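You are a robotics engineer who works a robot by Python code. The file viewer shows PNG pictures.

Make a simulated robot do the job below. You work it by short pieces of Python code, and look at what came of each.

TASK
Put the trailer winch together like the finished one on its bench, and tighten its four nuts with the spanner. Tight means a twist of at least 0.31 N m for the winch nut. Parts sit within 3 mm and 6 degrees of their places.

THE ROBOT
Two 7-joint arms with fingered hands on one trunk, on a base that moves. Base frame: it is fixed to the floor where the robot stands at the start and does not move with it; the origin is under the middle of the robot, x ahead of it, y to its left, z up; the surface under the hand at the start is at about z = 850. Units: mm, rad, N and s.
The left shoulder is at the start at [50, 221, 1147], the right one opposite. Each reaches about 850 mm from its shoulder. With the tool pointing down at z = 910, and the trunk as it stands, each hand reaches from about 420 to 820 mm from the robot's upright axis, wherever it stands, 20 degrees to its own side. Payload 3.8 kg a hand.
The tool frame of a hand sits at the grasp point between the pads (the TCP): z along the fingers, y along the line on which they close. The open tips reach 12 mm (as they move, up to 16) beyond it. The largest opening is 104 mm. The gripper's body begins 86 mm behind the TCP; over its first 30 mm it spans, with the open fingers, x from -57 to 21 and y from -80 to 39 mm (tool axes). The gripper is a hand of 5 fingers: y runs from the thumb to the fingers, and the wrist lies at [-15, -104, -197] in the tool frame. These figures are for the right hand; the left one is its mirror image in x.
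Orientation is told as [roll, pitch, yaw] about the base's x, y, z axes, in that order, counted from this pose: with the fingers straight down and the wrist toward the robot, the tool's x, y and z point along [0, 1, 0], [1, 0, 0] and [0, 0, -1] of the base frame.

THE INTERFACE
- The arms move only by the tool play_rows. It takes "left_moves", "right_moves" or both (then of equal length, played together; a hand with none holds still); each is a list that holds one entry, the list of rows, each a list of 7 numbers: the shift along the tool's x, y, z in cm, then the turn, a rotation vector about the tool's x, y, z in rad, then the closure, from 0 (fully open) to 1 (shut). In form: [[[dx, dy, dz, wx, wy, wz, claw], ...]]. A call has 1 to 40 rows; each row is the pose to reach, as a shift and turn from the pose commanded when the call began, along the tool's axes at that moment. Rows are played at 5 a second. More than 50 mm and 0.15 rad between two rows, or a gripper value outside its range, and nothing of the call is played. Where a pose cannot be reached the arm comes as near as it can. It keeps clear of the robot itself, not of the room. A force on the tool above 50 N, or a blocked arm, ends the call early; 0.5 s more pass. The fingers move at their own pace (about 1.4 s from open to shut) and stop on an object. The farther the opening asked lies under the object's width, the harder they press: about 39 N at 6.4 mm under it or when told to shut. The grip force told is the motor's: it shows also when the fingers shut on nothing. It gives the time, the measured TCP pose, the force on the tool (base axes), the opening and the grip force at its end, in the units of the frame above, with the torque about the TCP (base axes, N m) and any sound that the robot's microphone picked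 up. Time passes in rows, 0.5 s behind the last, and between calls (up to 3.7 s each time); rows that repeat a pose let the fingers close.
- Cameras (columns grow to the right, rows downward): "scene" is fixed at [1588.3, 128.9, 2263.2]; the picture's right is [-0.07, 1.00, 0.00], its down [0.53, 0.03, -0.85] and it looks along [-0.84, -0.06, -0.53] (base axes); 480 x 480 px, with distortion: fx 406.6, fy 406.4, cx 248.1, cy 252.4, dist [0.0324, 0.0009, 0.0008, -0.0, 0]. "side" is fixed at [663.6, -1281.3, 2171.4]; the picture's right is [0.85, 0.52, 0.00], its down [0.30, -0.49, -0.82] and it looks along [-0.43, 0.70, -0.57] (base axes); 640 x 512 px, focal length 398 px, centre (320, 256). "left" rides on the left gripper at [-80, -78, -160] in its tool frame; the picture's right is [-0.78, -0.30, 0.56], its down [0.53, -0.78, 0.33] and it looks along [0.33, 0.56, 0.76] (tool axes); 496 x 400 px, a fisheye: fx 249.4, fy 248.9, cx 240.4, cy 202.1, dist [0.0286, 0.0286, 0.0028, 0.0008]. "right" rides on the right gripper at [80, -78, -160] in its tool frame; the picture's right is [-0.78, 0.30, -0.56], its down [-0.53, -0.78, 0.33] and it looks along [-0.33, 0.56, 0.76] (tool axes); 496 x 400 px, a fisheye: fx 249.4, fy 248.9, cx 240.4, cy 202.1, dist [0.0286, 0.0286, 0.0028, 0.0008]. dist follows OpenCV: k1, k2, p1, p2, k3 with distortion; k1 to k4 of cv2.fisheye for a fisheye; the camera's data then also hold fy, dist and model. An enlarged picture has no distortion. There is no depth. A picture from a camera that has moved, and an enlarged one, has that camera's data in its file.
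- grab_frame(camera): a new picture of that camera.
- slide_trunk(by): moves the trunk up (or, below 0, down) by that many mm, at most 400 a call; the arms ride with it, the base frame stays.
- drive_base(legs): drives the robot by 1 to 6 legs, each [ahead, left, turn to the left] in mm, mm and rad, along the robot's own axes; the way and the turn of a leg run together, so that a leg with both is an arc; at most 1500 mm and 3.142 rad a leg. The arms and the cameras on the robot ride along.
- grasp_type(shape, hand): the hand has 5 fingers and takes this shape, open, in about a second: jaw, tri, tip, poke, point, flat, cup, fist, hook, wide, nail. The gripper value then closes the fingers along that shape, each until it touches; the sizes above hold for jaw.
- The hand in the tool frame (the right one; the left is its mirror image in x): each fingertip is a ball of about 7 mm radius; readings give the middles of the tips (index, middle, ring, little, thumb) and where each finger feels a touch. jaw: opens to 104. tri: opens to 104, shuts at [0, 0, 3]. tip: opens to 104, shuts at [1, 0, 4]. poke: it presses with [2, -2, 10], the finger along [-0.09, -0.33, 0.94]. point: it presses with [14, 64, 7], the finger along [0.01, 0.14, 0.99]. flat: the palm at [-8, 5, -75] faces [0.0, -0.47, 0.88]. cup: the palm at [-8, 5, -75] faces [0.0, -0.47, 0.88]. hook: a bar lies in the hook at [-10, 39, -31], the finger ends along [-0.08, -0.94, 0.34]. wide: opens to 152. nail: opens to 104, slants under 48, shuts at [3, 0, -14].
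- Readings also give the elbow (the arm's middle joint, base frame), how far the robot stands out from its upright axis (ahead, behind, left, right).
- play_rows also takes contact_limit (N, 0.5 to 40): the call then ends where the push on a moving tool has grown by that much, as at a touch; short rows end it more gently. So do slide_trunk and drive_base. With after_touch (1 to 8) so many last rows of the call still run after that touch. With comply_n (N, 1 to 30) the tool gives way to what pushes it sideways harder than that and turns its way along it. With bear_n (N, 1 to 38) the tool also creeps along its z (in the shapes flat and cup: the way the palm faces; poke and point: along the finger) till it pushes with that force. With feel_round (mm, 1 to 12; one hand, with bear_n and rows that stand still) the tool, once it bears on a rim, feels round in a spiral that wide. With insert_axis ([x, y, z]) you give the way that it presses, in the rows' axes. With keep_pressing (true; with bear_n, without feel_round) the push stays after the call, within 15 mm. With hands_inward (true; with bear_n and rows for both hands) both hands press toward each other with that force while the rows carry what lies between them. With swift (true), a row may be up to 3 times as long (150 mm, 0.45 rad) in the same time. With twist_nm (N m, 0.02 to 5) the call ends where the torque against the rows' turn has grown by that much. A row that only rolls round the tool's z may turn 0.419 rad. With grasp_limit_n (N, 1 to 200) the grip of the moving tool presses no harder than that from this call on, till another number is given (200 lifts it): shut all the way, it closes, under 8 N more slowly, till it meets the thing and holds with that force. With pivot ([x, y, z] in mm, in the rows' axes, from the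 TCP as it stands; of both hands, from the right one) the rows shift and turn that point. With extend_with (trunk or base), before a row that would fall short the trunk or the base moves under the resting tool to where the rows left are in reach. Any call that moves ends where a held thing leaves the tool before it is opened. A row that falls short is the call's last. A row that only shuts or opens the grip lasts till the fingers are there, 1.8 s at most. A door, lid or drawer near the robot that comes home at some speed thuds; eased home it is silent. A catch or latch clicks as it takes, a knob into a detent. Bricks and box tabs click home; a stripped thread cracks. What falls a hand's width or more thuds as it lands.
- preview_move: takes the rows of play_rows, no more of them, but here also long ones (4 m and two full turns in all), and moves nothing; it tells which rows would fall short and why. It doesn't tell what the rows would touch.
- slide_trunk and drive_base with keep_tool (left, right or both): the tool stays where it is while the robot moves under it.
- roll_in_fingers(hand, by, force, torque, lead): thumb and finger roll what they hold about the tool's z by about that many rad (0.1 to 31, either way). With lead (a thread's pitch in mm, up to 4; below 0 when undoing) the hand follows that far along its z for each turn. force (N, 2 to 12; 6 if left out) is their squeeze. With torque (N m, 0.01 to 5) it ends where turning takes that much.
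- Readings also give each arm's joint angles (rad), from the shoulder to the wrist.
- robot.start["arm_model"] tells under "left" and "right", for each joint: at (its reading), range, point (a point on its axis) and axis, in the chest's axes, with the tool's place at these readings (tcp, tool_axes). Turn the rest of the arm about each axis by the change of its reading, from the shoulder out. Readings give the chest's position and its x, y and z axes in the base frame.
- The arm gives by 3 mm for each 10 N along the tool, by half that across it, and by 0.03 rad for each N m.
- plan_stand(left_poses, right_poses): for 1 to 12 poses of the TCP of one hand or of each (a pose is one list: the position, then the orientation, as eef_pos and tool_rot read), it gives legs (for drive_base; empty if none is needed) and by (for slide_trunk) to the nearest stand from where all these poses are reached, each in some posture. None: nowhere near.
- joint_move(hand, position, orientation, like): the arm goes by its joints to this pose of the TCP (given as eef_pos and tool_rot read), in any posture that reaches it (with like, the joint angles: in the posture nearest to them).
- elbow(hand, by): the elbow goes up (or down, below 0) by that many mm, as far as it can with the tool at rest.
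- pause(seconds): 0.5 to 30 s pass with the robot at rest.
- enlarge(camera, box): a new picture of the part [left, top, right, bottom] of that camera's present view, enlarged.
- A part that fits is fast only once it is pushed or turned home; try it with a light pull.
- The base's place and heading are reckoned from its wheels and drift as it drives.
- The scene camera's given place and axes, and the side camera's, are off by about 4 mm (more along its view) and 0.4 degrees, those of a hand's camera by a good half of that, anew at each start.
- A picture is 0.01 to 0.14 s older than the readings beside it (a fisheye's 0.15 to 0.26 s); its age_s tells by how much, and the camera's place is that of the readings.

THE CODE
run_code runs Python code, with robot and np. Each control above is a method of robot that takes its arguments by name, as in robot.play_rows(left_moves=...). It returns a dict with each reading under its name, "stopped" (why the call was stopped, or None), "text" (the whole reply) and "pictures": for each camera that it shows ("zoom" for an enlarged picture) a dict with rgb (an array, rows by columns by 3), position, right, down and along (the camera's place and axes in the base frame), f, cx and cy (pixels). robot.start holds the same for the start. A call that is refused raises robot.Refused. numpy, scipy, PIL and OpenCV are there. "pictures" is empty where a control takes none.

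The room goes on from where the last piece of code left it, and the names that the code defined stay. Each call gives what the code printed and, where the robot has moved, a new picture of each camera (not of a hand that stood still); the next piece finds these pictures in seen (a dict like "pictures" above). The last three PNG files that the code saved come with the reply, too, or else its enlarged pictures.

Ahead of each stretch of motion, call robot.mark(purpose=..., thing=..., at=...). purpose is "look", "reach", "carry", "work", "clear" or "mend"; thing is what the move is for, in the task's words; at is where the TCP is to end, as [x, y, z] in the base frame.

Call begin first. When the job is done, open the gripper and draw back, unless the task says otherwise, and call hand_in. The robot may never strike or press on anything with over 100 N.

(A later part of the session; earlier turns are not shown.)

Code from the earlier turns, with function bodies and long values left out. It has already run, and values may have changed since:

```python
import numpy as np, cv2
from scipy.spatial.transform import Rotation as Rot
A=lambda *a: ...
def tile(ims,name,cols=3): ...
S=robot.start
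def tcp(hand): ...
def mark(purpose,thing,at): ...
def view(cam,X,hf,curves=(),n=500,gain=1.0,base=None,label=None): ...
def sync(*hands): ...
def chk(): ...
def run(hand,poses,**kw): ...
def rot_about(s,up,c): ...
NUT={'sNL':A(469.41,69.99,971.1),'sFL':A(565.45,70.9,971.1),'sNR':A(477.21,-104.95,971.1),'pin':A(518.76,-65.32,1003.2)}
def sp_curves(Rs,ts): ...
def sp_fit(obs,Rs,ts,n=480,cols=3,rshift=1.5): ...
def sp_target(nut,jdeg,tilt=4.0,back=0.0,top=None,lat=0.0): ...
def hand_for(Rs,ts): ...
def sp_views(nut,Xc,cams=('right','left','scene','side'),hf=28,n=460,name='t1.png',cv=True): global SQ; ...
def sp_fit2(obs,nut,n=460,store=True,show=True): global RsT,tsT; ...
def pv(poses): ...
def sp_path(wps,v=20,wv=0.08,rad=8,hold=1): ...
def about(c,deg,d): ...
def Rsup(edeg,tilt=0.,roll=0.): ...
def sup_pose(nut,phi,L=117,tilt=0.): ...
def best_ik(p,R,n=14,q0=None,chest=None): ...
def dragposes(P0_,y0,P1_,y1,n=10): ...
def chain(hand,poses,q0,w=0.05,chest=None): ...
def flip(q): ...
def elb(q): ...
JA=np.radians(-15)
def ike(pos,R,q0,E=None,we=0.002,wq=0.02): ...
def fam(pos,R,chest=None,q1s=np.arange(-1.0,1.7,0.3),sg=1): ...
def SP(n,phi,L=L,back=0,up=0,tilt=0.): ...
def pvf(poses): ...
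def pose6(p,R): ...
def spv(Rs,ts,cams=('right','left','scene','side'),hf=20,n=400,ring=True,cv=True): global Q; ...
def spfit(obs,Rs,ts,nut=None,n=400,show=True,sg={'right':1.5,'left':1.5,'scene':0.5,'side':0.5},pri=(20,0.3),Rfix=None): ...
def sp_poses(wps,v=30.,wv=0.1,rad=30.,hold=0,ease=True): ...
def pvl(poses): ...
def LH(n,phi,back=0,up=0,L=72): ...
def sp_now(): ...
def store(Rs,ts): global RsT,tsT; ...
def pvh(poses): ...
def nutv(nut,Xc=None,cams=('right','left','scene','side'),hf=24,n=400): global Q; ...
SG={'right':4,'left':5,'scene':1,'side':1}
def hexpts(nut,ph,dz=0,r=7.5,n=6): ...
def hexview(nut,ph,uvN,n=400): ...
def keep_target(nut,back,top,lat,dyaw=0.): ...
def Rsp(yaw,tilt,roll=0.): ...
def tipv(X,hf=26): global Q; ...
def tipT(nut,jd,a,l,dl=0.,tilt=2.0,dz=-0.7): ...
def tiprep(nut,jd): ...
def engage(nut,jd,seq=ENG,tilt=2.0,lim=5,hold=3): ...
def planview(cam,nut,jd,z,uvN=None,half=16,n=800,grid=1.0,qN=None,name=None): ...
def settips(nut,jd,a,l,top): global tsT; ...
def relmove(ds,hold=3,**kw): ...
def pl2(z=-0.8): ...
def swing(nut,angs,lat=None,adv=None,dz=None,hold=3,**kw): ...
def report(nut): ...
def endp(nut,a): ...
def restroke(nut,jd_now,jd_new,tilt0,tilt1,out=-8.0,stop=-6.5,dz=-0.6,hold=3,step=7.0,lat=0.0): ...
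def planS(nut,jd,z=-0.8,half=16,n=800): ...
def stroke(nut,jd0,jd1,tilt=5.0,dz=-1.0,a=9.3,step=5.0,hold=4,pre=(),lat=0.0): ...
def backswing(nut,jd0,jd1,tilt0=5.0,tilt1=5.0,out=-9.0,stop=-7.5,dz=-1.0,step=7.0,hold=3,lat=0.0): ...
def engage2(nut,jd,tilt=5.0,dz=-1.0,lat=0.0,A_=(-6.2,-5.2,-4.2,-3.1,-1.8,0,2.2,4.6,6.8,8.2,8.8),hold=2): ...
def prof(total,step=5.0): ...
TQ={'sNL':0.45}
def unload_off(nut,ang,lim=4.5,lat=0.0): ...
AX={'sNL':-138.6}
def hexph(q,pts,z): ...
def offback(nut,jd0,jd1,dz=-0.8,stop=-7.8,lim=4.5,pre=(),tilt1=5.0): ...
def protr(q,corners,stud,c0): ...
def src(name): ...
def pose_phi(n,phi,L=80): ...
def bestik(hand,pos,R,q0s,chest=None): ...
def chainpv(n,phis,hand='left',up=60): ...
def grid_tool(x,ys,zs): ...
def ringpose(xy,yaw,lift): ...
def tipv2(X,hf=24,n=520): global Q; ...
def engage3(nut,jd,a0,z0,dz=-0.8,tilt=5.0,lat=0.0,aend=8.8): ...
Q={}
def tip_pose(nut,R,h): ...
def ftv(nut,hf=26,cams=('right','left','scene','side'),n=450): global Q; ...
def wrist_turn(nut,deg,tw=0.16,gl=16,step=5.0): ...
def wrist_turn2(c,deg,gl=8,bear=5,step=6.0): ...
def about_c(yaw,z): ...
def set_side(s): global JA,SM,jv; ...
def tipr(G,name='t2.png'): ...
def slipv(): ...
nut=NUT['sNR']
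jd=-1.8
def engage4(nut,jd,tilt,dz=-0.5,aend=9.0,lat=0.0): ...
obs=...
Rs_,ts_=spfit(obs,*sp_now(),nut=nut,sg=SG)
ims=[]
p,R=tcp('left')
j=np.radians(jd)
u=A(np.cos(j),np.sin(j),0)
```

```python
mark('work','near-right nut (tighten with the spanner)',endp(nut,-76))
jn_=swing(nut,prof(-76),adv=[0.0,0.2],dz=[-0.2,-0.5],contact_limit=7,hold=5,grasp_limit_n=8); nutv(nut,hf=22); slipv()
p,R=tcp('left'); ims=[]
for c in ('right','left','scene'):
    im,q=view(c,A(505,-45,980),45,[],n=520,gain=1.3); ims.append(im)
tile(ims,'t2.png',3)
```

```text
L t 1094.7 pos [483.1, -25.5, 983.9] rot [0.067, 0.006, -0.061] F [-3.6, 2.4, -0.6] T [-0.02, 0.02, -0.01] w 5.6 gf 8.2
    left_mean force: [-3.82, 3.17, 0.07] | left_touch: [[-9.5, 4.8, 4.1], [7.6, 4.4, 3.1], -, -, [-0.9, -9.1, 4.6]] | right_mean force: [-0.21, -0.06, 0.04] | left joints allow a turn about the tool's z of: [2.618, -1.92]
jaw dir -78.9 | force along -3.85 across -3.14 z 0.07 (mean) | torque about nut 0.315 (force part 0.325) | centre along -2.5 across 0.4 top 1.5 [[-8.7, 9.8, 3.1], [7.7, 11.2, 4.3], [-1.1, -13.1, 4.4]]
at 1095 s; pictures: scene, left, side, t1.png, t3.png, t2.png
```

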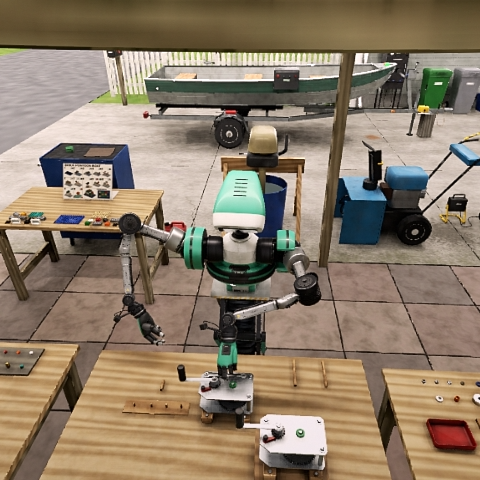

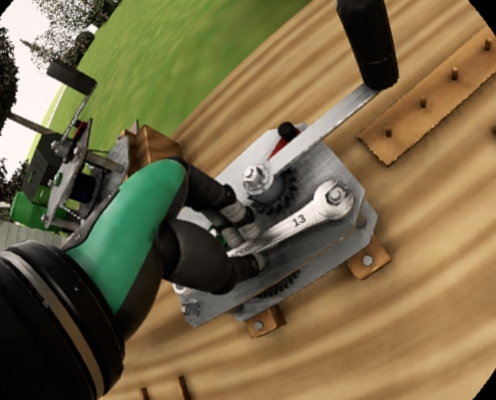

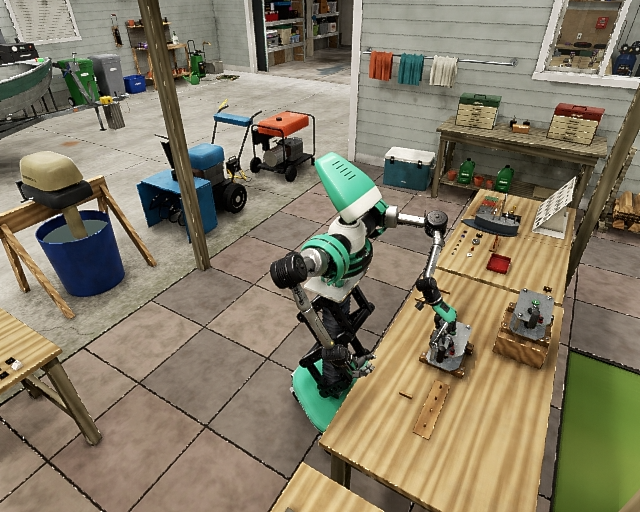

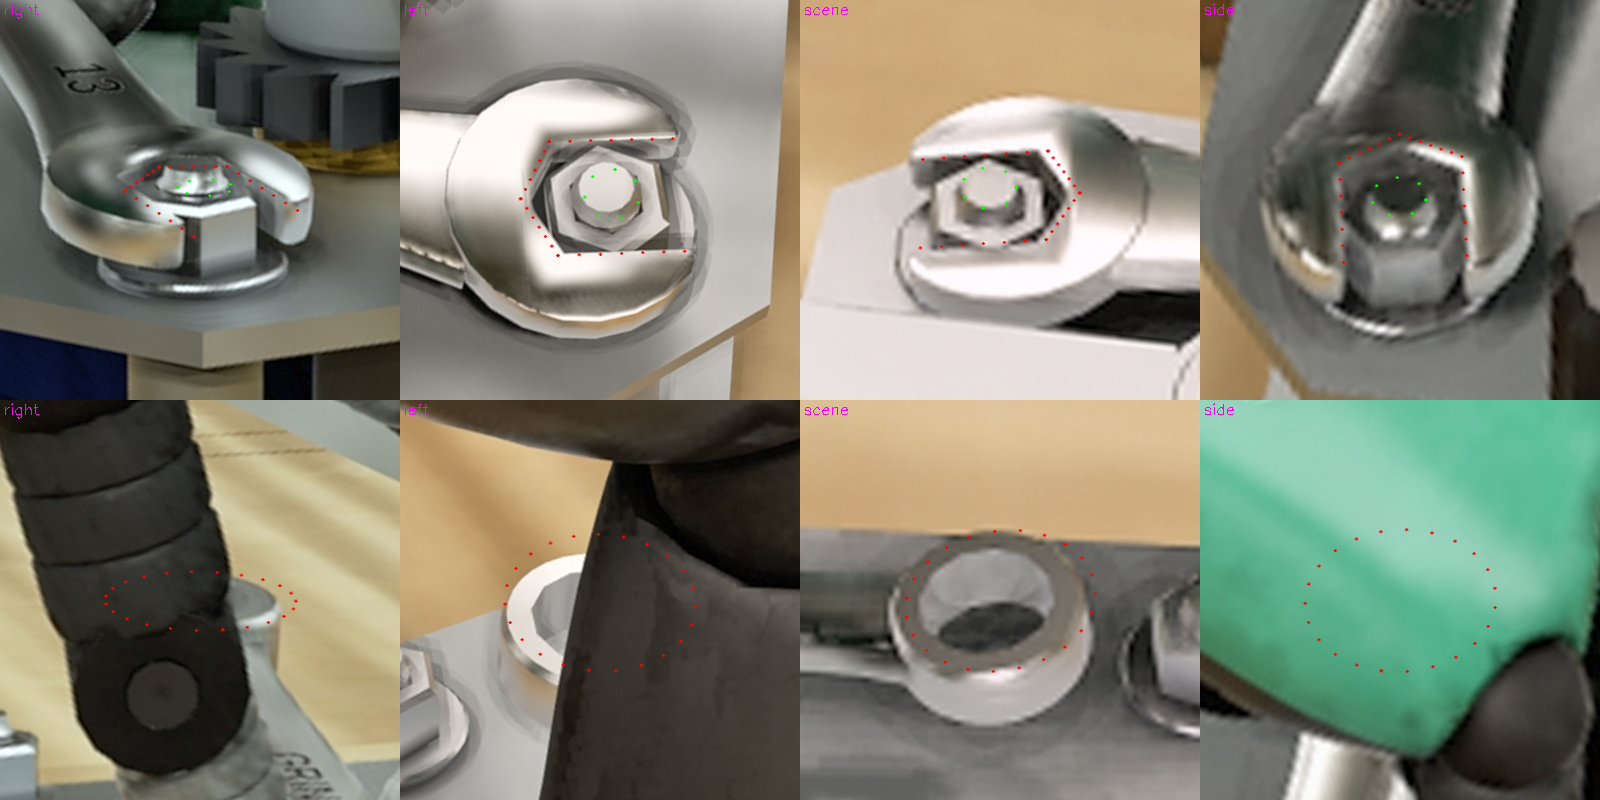

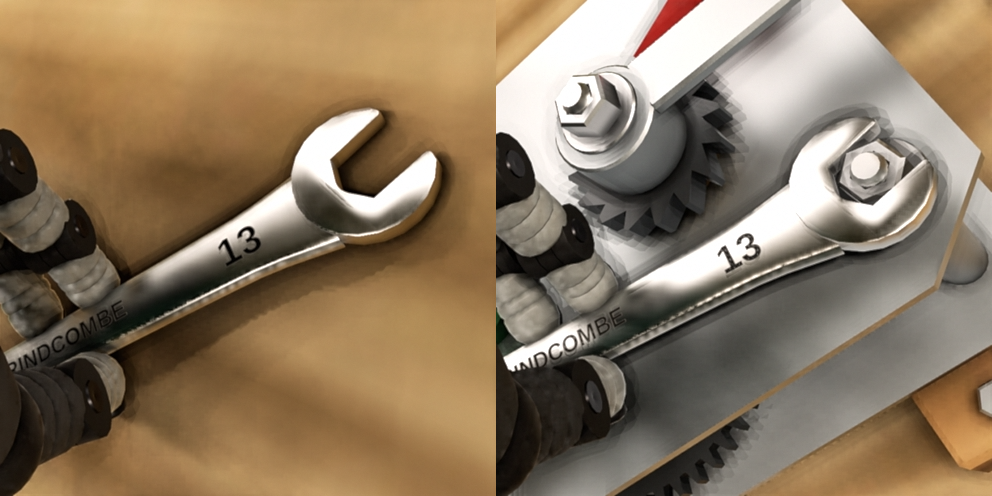

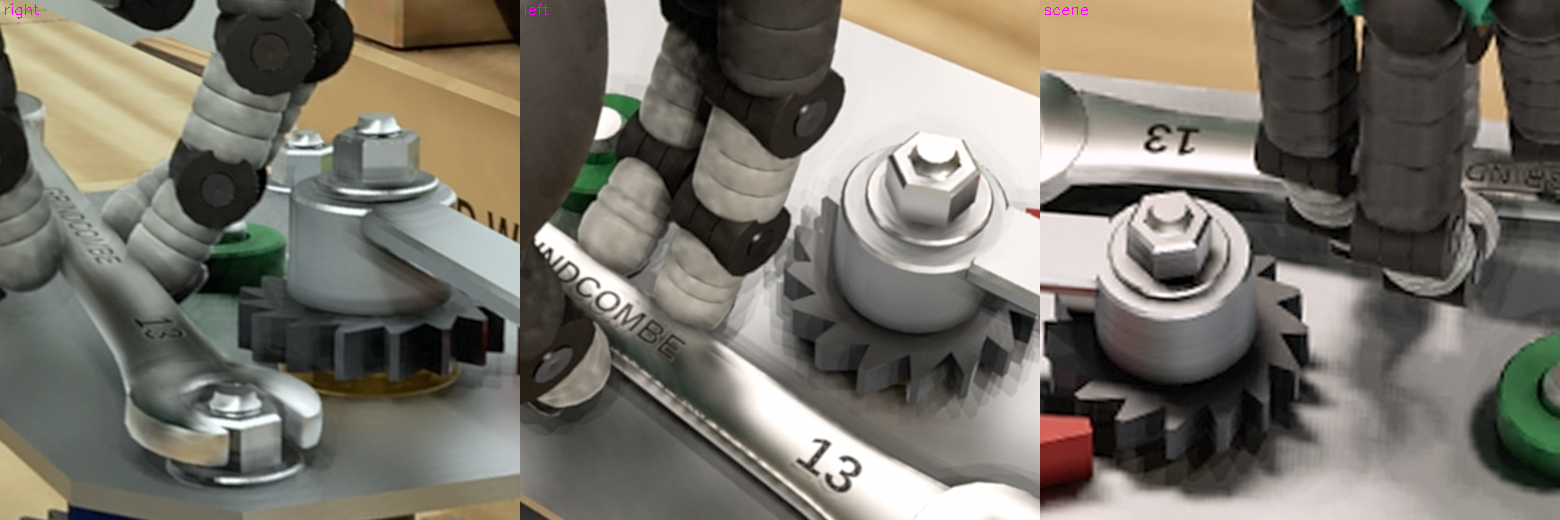

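```python
mark('work','near-right nut (tighten with the spanner)',endp(nut,-8))
jn_=swing(nut,-np.r_[1,2.6,4.4,6,7.3,8],adv=[-0.2,-0.4,-0.6],dz=[0.3,0.6,1.0],contact_limit=2.5,hold=5); slipv()
p,R=tcp('left'); ims=[]
for c in ('right','left','scene'):
    im,q=view(c,A(505,-45,980),45,[],n=520,gain=1.3); ims.append(im)
tile(ims,'t2.png',3)
```

```text
L t 1097.3 pos [493.7, -27.2, 982.8] rot [0.072, 0.012, -0.196] F [-3.2, 3.2, -0.2] T [0.03, 0.04, -0.01] w 5.5 gf 7.8
    left_mean force: [-4.13, 3.09, -0.06] | left_touch: [[-9.5, 4.6, 4.4], [8.1, 5.7, 4.8], -, -, [-1.4, -8.6, 4.4]] | right_mean force: [0.1, 0.05, 0.02] | left joints allow a turn about the tool's z of: [2.443, -1.92]
jaw dir -86.7 | force along -3.32 across -3.94 z -0.06 (mean) | torque about nut 0.361 (force part 0.371) | centre along -1.7 across 0.1 top 1.1 [[-8.7, 9.8, 3.1], [7.7, 11.2, 4.3], [-1.1, -13.1, 4.4]]
at 1097 s; pictures: scene, left, side, t3.png, t2.png
```

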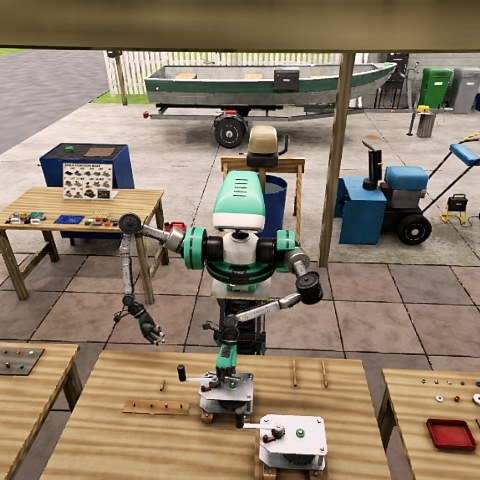

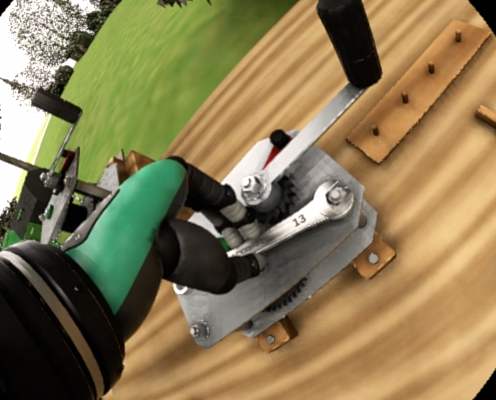

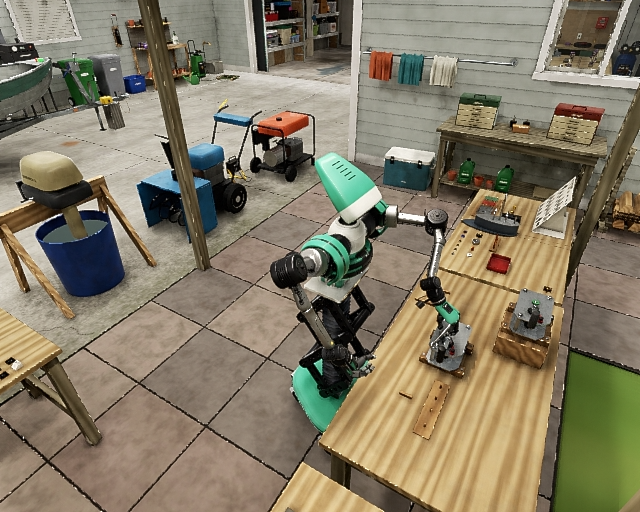

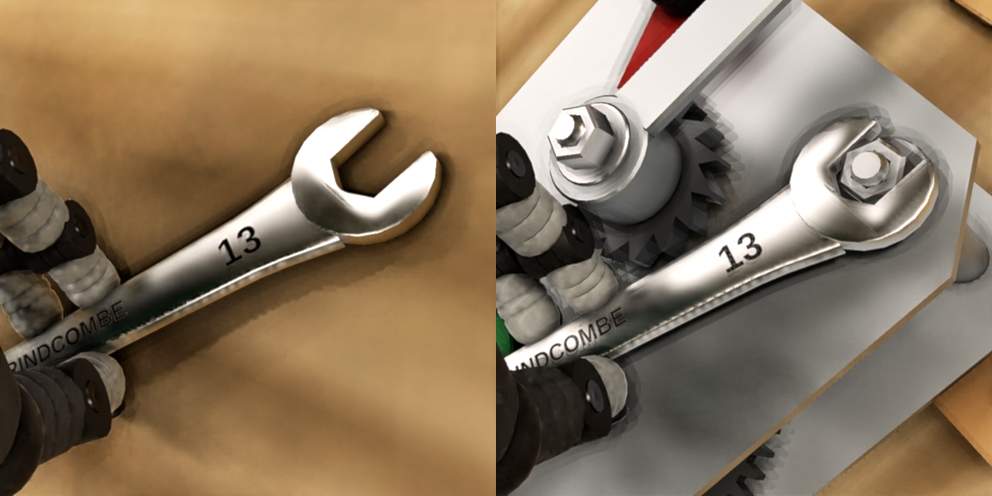

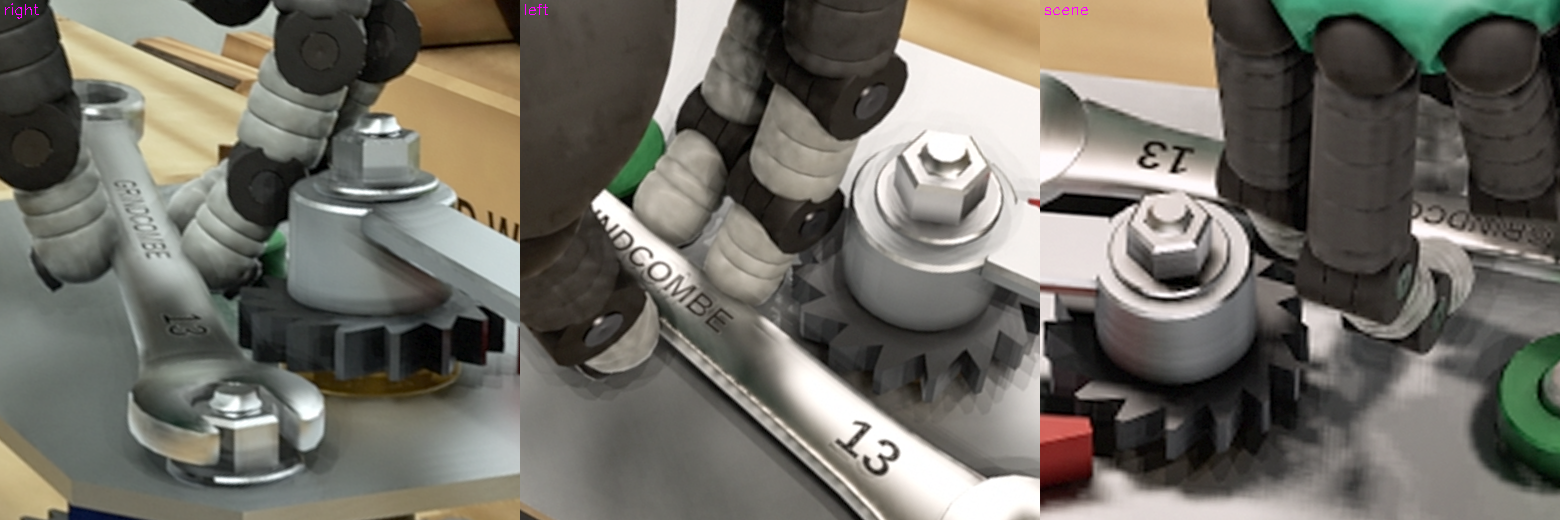

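```python
TQ['sNR']=0.365
mark('clear','spanner off the near-right nut',endp(nut,5)+A(-2.6,18.8,0))
jn_=swing(nut,[2.0,3.8,4.8],adv=[-0.4,-0.7,-0.9],dz=[-0.3,-0.6,-0.8],hold=3,grasp_limit_n=6)
nutv(nut,hf=20)
```

```text
L t 1098.6 pos [488.9, -27.2, 983.0] rot [0.073, 0.006, -0.115] F [0.3, 0.9, -1.2] T [-0.01, -0.01, -0.03] w 7.4 gf 5.8
    left_mean force: [-0.39, 0.97, -0.82] | left_touch: [[-8.2, 5.9, 4.5], [8.6, 6.9, 3.5], -, -, [-1.3, -7.3, 3.0]] | right_mean force: [-0.34, 0.15, -0.08] | left joints allow a turn about the tool's z of: [2.618, -1.92]
jaw dir -82.0 | force along -1.01 across -0.25 z -0.82 (mean) | torque about nut 0.013 (force part 0.043) | centre along -1.0 across 2.1 top 0.0 [[-8.5, 10.7, 5.5], [8.7, 12.5, 4.0], [-1.7, -13.3, 2.7]]
at 1099 s; pictures: scene, left, side, t1.png
```

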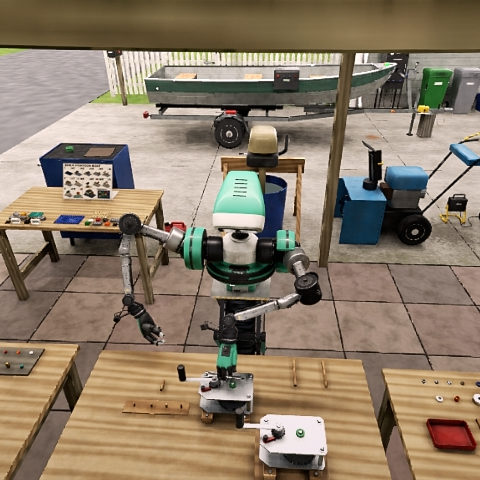

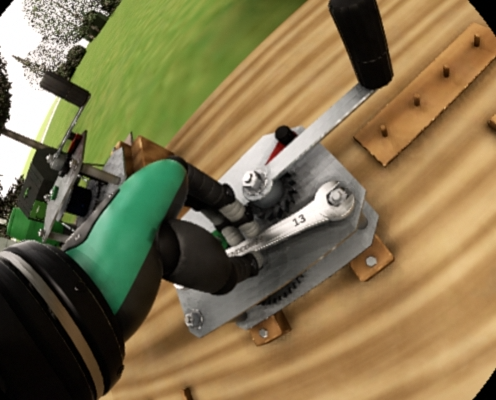

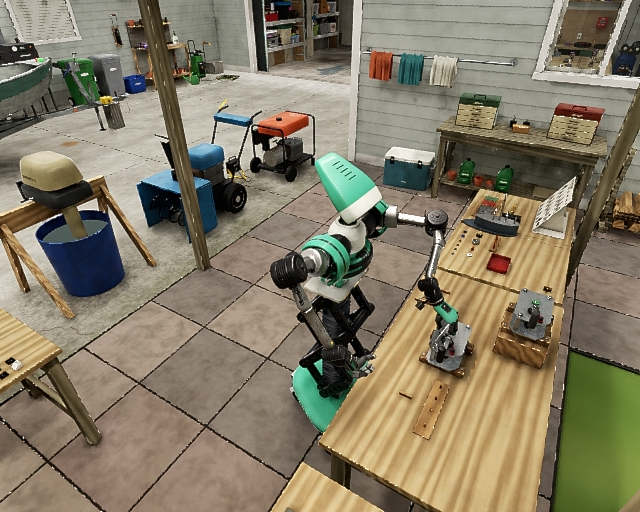

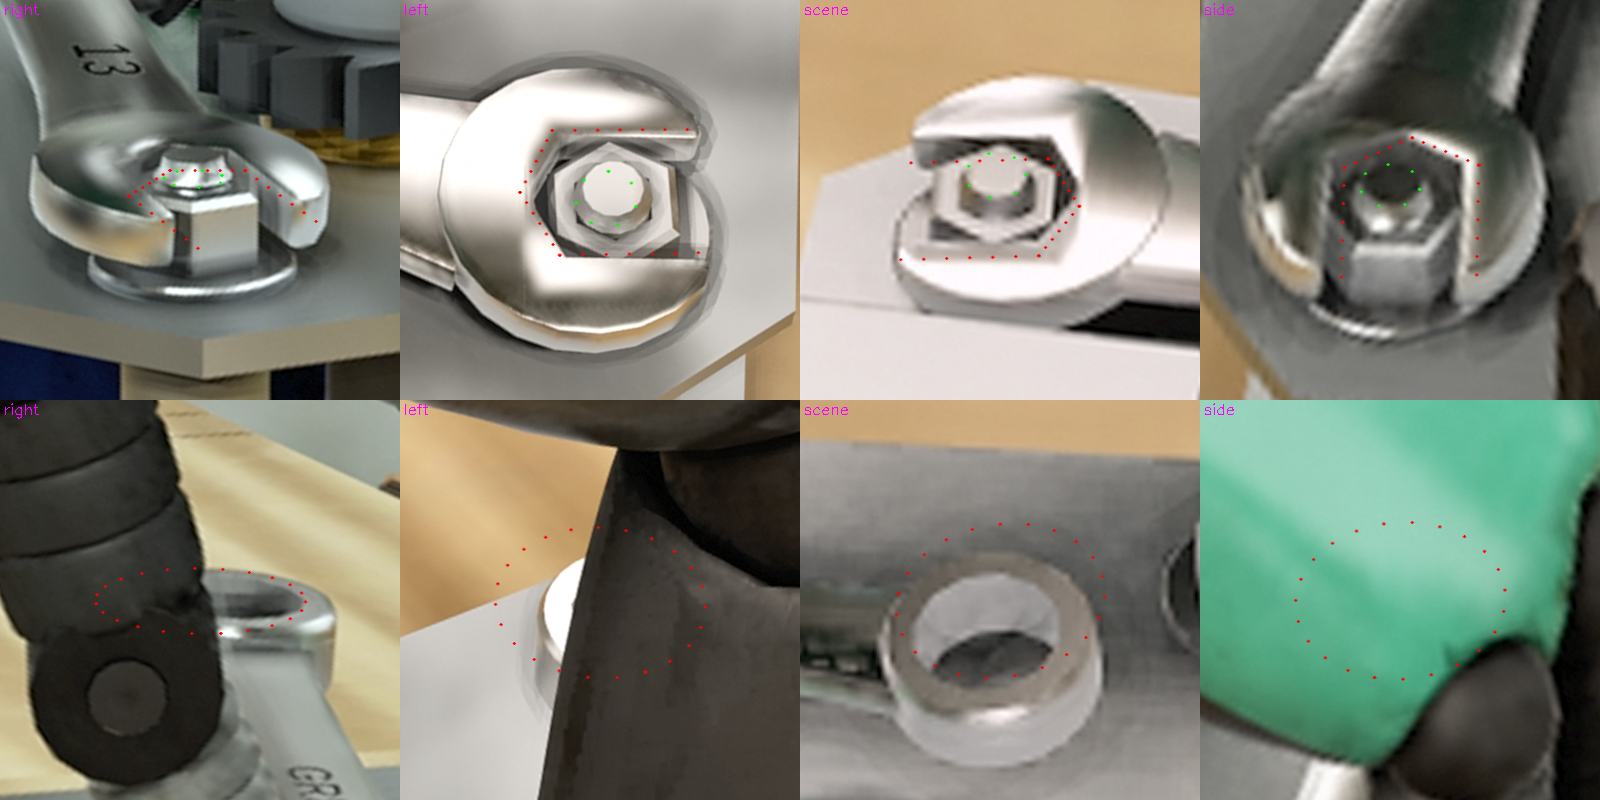

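```python
mark('clear','spanner off the near-right nut',endp(nut,3.5)+A(-3.8,18,0))
jn_=swing(nut,[1.5,2.8,3.5,3.5,3.5,3.5,3.5,3.5,3.5,3.5],adv=[0,-0.2,-0.8,-2.2,-4.4,-7,-10.5,-14,-17,-18.5],lat=[-0.3,-0.6,-0.8],dz=[0,0,0,0.2,0.5],contact_limit=3.0,hold=2)
nutv(nut,hf=22); slipv()
```

```text
L t 1100.4 pos [482.3, -25.4, 983.4] rot [0.07, 0.006, -0.052] F [0.8, -1.1, -0.7] T [-0.02, -0.01, -0.02] w 7.4 gf 5.8
STOPPED: stopped in row 6 (left hand): the force on the tool changed by as much as was asked; the commanded pose now lies on the row's line, as far along as the tool got
    left_touch: [[-8.3, 6.2, 4.7], [9.5, 6.9, 4.2], -, -, [-1.6, -7.7, 3.3]] | left joints allow a turn about the tool's z of: [2.618, -1.92] | stopped in row 6 (left hand): the force on the tool changed by as much as was asked; the commanded pose now lies on the row's line, as far along as the tool got
jaw dir -78.3 | force along 1.24 across 0.56 z -0.70 (single) | torque about nut -0.092 (force part -0.072) | centre along -3.2 across 1.3 top 1.0 [[-8.5, 12.1, 5.4], [8.7, 12.5, 4.0], [-0.8, -12.7, 2.3]]
at 1100 s; pictures: scene, left, side, t1.png, t3.png
```

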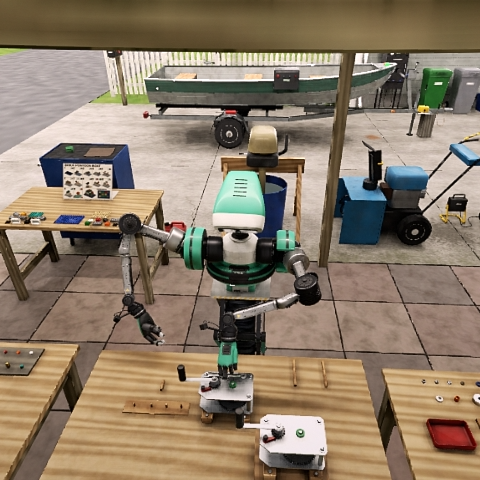

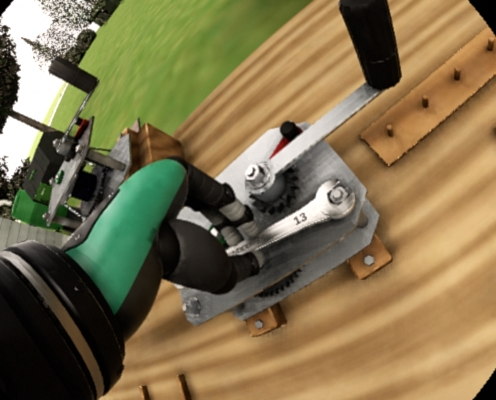

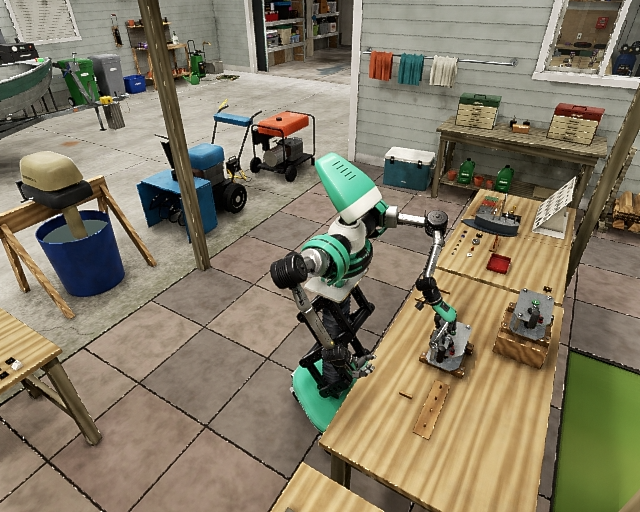

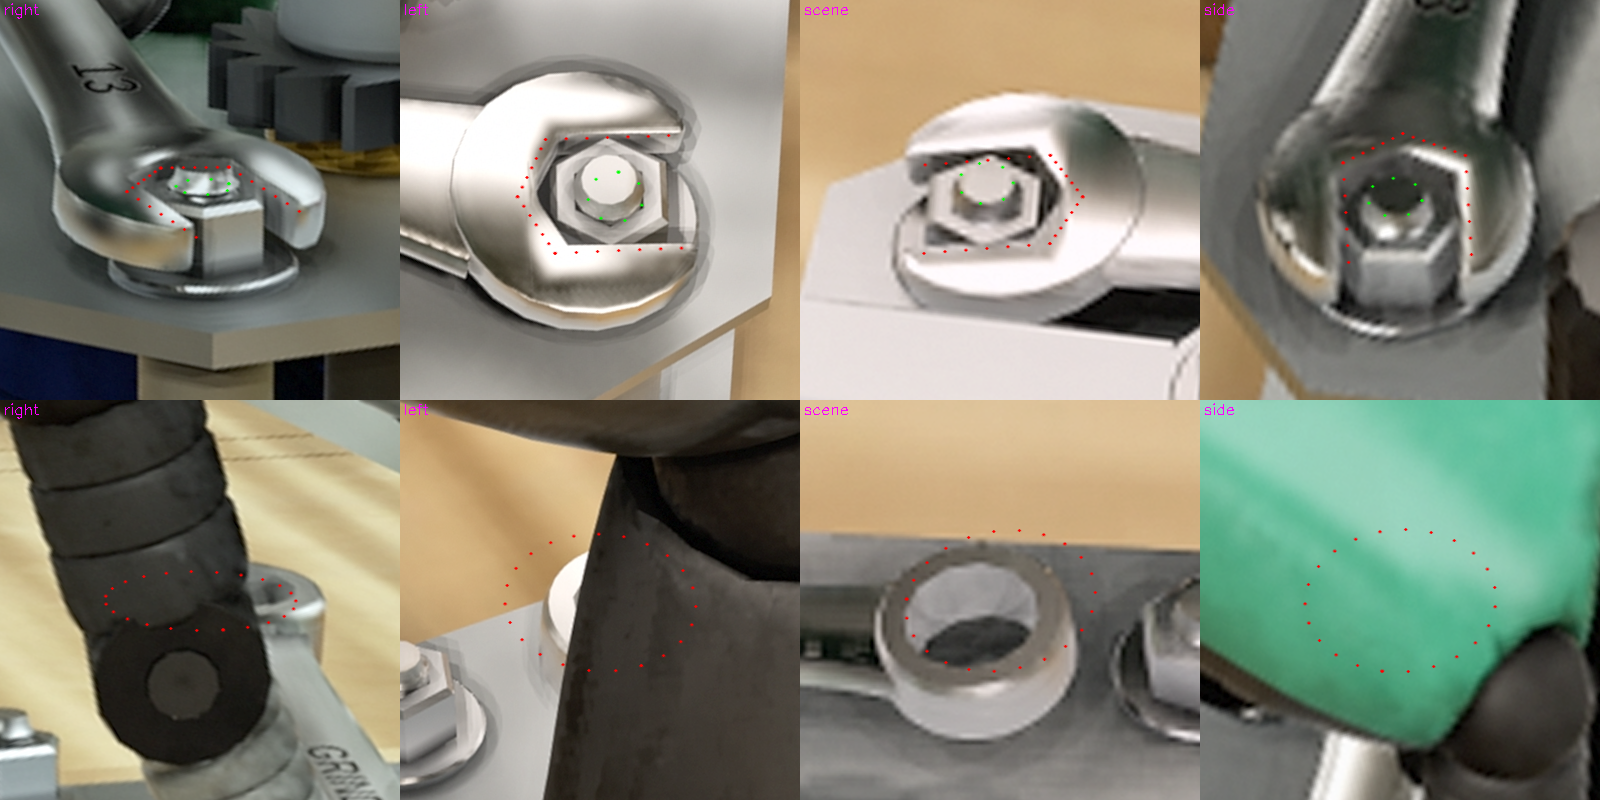

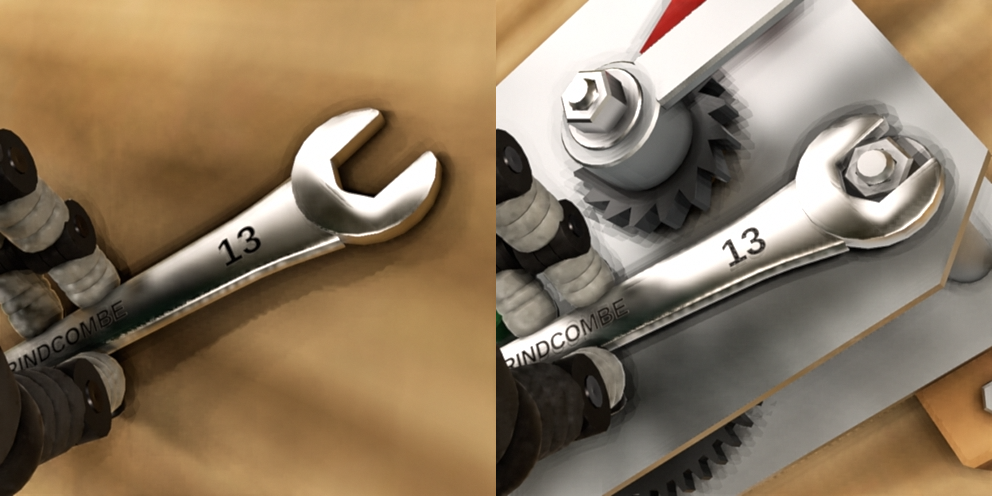

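```python
obs={'left':{'A':(683,131),'B':(698,243),'C':(555,134),'D':(568,245),'E':(530,190),'N':(608,180)},
'scene':{'B':(906,158),'D':(1037,146),'E':(1066,190),'C':(1040,245),'A':(898,256),'N':(987,184),'R':(972,612)},
'side':{'A':(1470,272),'C':(1462,165),'E':(1399,141),'D':(1339,170),'B':(1338,276),'N':(1394,196)},
'right':{'A':(303,205),'B':(192,232),'D':(130,186),'C':(228,160),'N':(203,170)}}
Rs,ts=sp_now(); print('model',ts,np.degrees(Rot.from_matrix(Rs@Rot.from_euler('z',JA).as_matrix()).as_euler('ZYX')))
Rs_,ts_=spfit(obs,Rs,ts,nut=nut,sg=SG)
p,R=tcp('left'); print('in hand',R.T@(ts_-p),np.degrees(Rot.from_matrix(np.diag([-1,1,-1.])@R.T@Rs_).as_euler('ZYX')))
ph=hexph(Q['head','left'],[(209,139),(265,164),(268,218),(212,243),(155,222),(153,167)],nut[2]-0.7)
ims=[]
for c in ('right','left','scene'):
    im,q=view(c,p+R@A(0,0,3),24,[],n=560,gain=1.4); ims.append(im)
tile(ims,'t3.png',3)
```

```text
model [ 477.88 -101.58  972.11] [-78.31   6.73   2.72]
jaw at [ 477.13 -103.86  971.7 ] jaw dir,tilt(down+),roll [-79.04   6.99   2.4 ] shank [-94.15   7.38   0.5 ] sd deg [0.42 0.79 0.35]
 res [0.8 3.7 3.9 1.3 0.6 0.5 1.3 2.1 1.1 4.3 4.1 0.2 1.1 2.4 1.4 2.  1.9 2.1 3.  2.4 3.4 2.2 2.5 0.3] view shifts [-0.7 -1.7  0.2  0.1  0.6 -0.4  0.  -1.7]
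 along -1.08 across 0.13 top above nut top 0.60
in hand [-80.22  -2.58   5.81] [-1.26  3.46  0.91]
centre [ 479.22 -104.23] r 6.84 phase 8.1 res 0.65
at 1100 s; pictures: t2.png, t3.png
```

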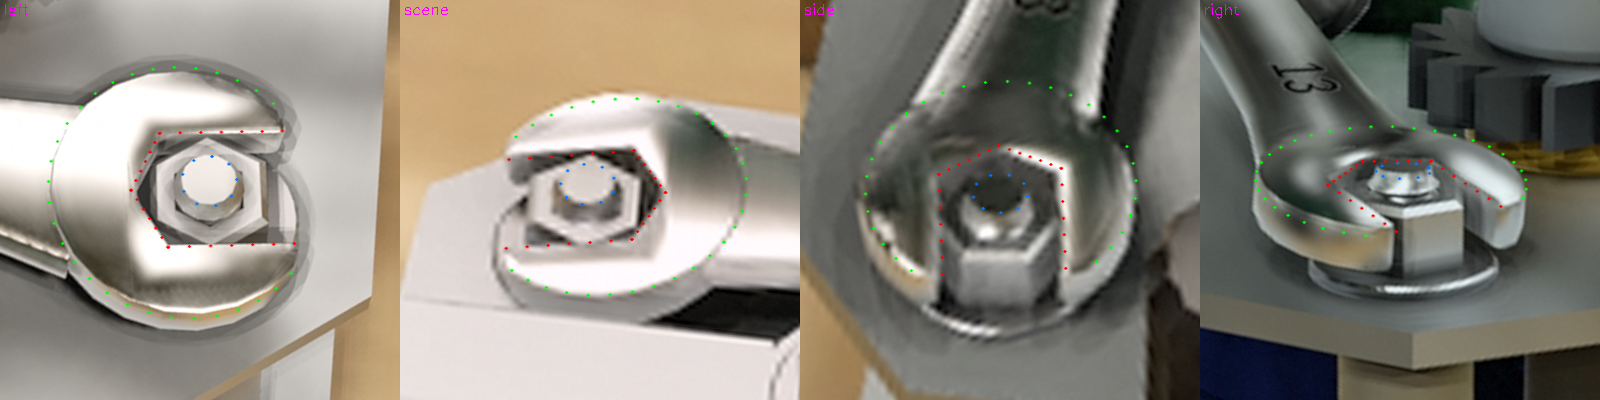

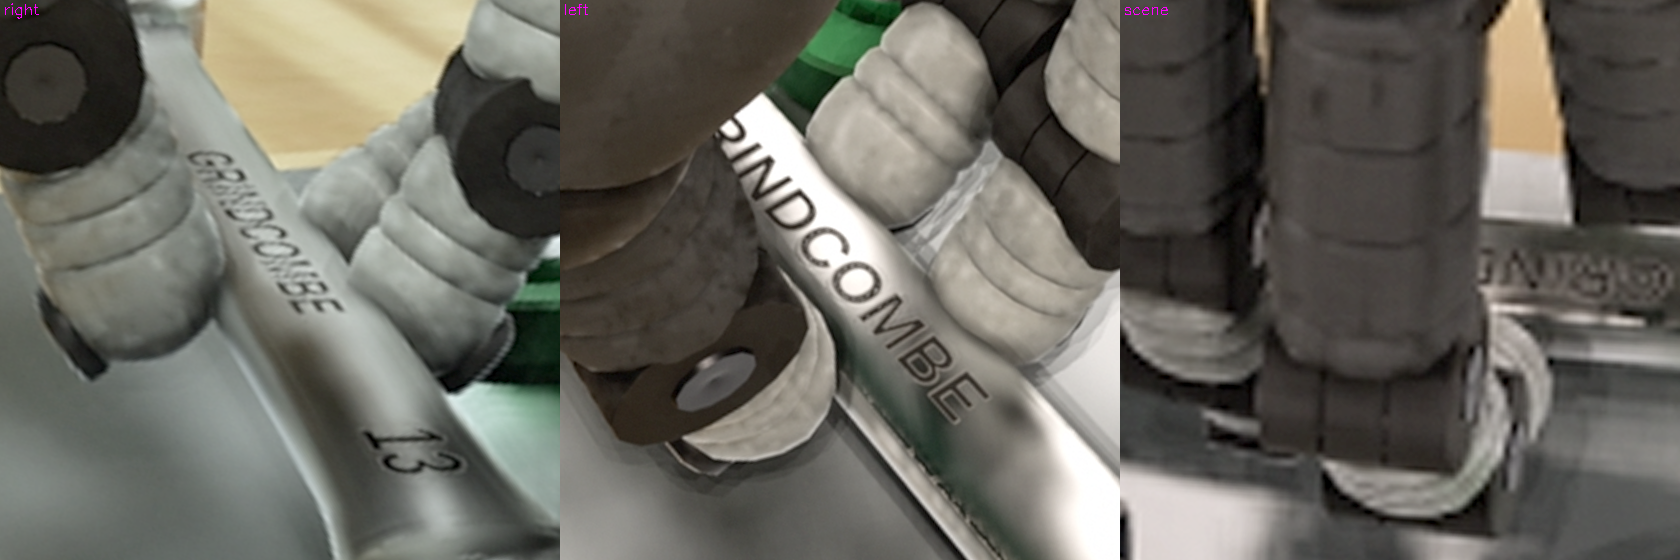

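```python
mark('clear','spanner off the near-right nut',endp(nut,-2.3)+A(-2.6,17,0))
jn_=swing(nut,[-1.2,-2.2,-2.3]+[-2.3]*8,adv=[0.4,0.5,0,-1.2,-2.8,-5,-8,-11.5,-14.5,-16.5,-17.5],lat=[0,0,0,0,0,0.1,0.2,0.3,0.4],dz=[-0.2,-0.4],contact_limit=3.8,hold=2)
nutv(nut,hf=22); slipv()
```

```text
L t 1103.1 pos [483.3, -7.6, 981.0] rot [0.072, 0.006, -0.086] F [0.2, -0.1, -0.2] T [0.03, -0.06, 0.01] w 7.4 gf 6.0
    left_mean force: [-0.25, 0.01, -0.85] | left_touch: [[-8.7, 7.3, 4.0], [9.3, 6.9, 3.3], -, -, [-1.8, -6.6, 3.4]] | right_mean force: [0.36, 0.13, -0.17] | left joints allow a turn about the tool's z of: [2.793, -2.269]
jaw dir -80.3 | force along -0.05 across -0.24 z -0.85 (mean) | torque about nut 0.035 (force part 0.025) | centre along -21.7 across 0.9 top -0.9 [[-9.5, 11.0, 5.6], [8.7, 12.5, 4.0], [-0.8, -12.7, 2.3]]
at 1103 s; pictures: scene, left, side, t1.png, t3.png
```

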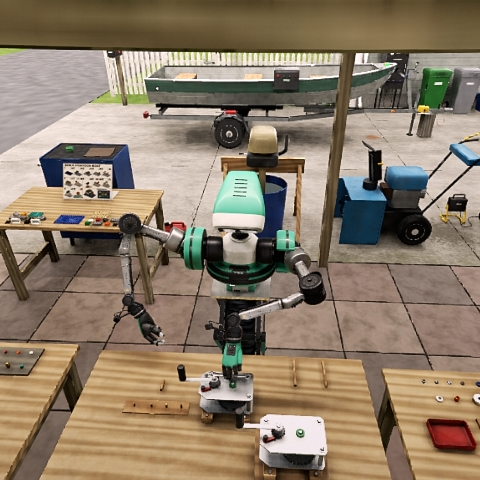

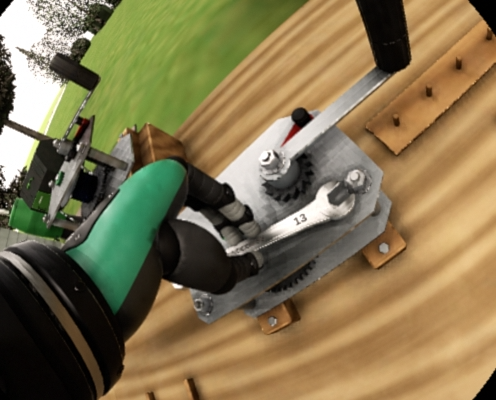

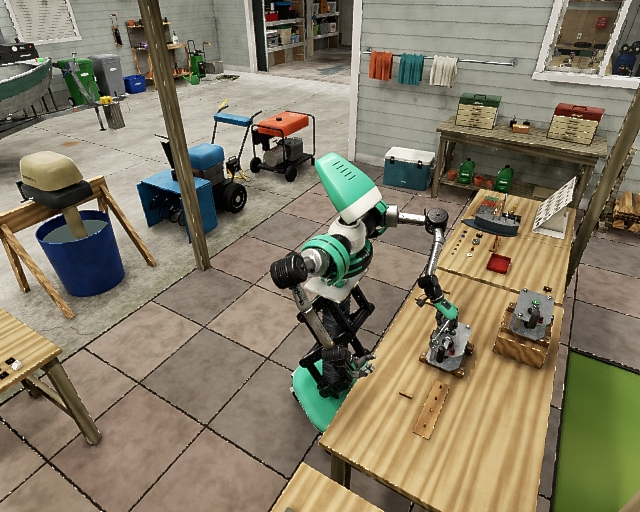

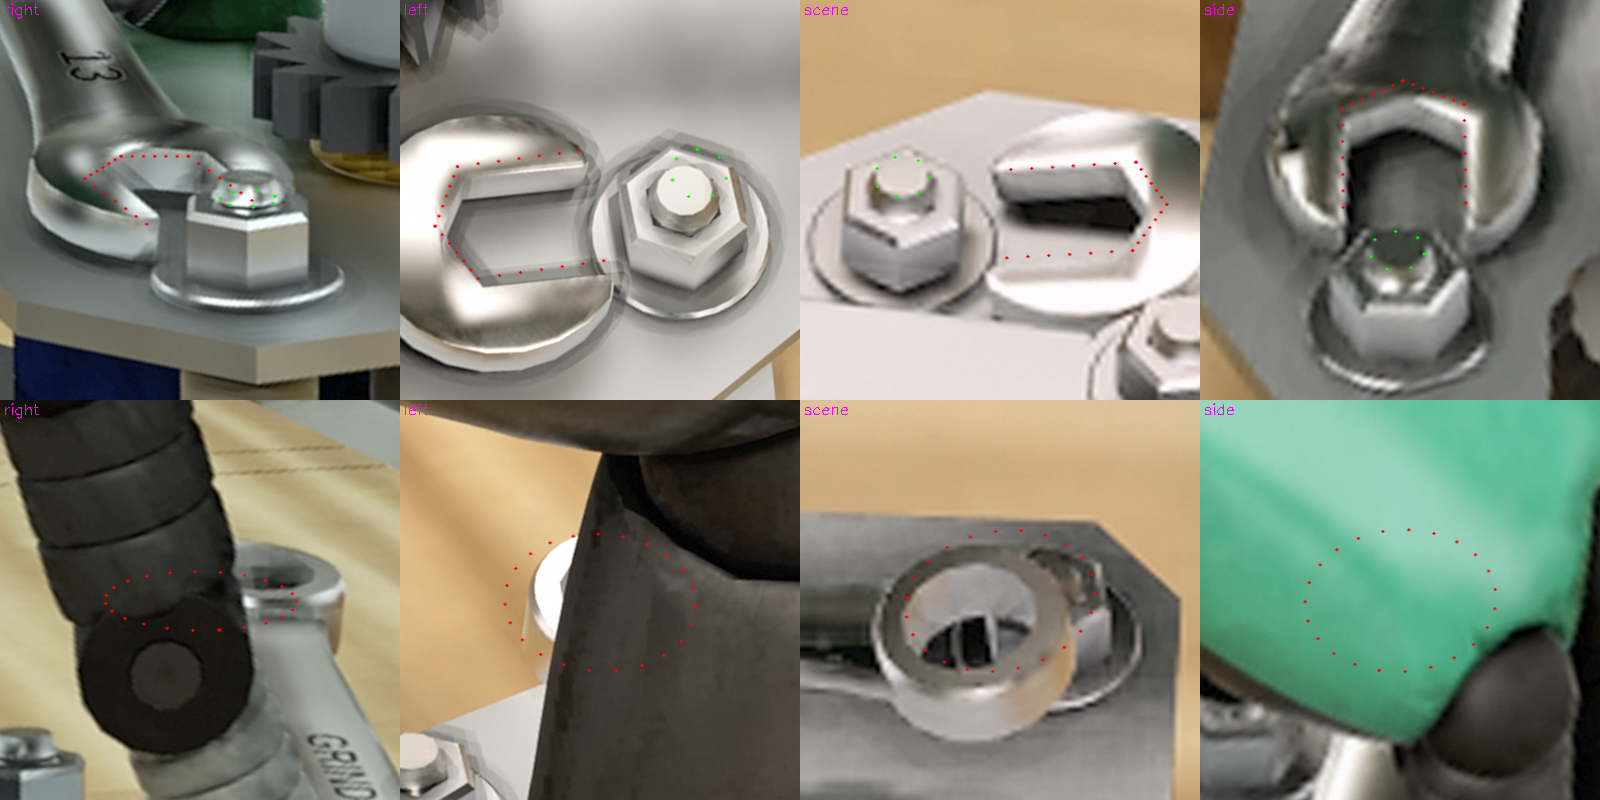

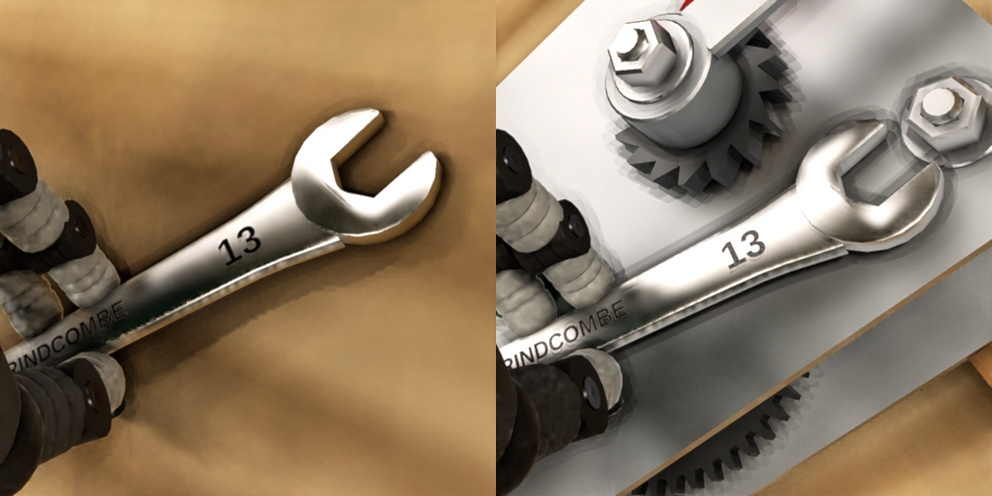

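```python
obs={'left':{'A':(587,165),'B':(612,276),'C':(463,177),'D':(483,287),'E':(441,236),'N':(685,190)},
'scene':{'B':(998,172),'D':(1118,166),'E':(1152,210),'C':(1122,268),'A':(988,278),'N':(903,178),'R':(968,612)},
'side':{'A':(1468,226),'C':(1466,119),'E':(1404,93),'D':(1343,121),'B':(1340,228),'N':(1398,247)},
'right':{'B':(157,221),'D':(88,178),'C':(198,149),'N':(245,178)}}
Rs_,ts_=spfit(obs,*sp_now(),nut=nut,sg=SG,show=False); store(Rs_,ts_)
ph=hexph(Q['head','left'],[(279,144),(338,168),(346,225),(296,262),(232,235),(222,178)],nut[2]-0.7); AX['sNR']=ph-90
nut=NUT['pin']; jd=-41.6; TL=6.0
Rs,ts=sp_now(); Tc=tipT(nut,jd,-13,0,0,TL,6.0)
Ta=(Rsp(-92,7),A(473,-76,992)); Tb=(Rsp(-70,6.5),A(484,-52,1011))
ps=sp_poses([Ta,Tb,Tc],v=7,wv=0.05,rad=(10,12),hold=3); print(len(ps),pvh(ps))
mark('carry','spanner to the crank nut',ps[-1][0])
run('left',ps); print(S['left_fingertips']); sync('left'); tiprep(nut,jd); nutv(nut,hf=24); slipv()
```

```text
jaw at [475.1  -85.5  969.19] jaw dir,tilt(down+),roll [-81.44   8.82   2.27] shank [-96.62   9.11  -0.11] sd deg [0.59 1.08 0.4 ]
 res [1.  4.1 1.7 1.9 0.4 1.9 3.  1.8 1.1 4.7 5.5 1.1 1.3 1.9 0.8 1.3 0.9 1.9 1.2 3.7 6.6 0.9 1.2] view shifts [-1.5  1.6  0.4  0.1 -0.2 -0.4 -0.4 -2.1]
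 along -19.55 across 0.81 top above nut top -1.91
in hand: jaw [-79.98  -1.1    6.41] ZYX [-1.69  5.03  0.4 ] pinch in spanner [-74.74  -1.98  -4.09]
centre [ 475.41 -103.57] r 7.26 phase 3.8 res 0.29
21 every row is in reach
L t 1107.4 pos [457.0, 15.0, 1017.5] rot [0.02, 0.034, 0.61] F [0.2, -0.7, -1.0] T [0.0, 0.02, 0.02] w 7.7 gf 6.2
    left_mean force: [0.26, -0.19, -0.58] | left_touch: [[-8.4, 5.5, 3.8], [8.4, 7.2, 4.2], -, -, [0.4, -8.0, 3.2]] | right_mean force: [0.17, 0.05, -0.36] | left joints allow a turn about the tool's z of: [4.538, -1.222]
[[-9.5, 11.0, 5.6], [8.7, 12.5, 4.0], [25.5, -3.4, -65.4], [37.2, -5.2, -71.3], [0.3, -12.5, 2.9]]
tips: along -12.76 across -0.26, turned -0.3 deg, top 6.78
at 1107 s; pictures: scene, left, side, t1.png, t3.png
```

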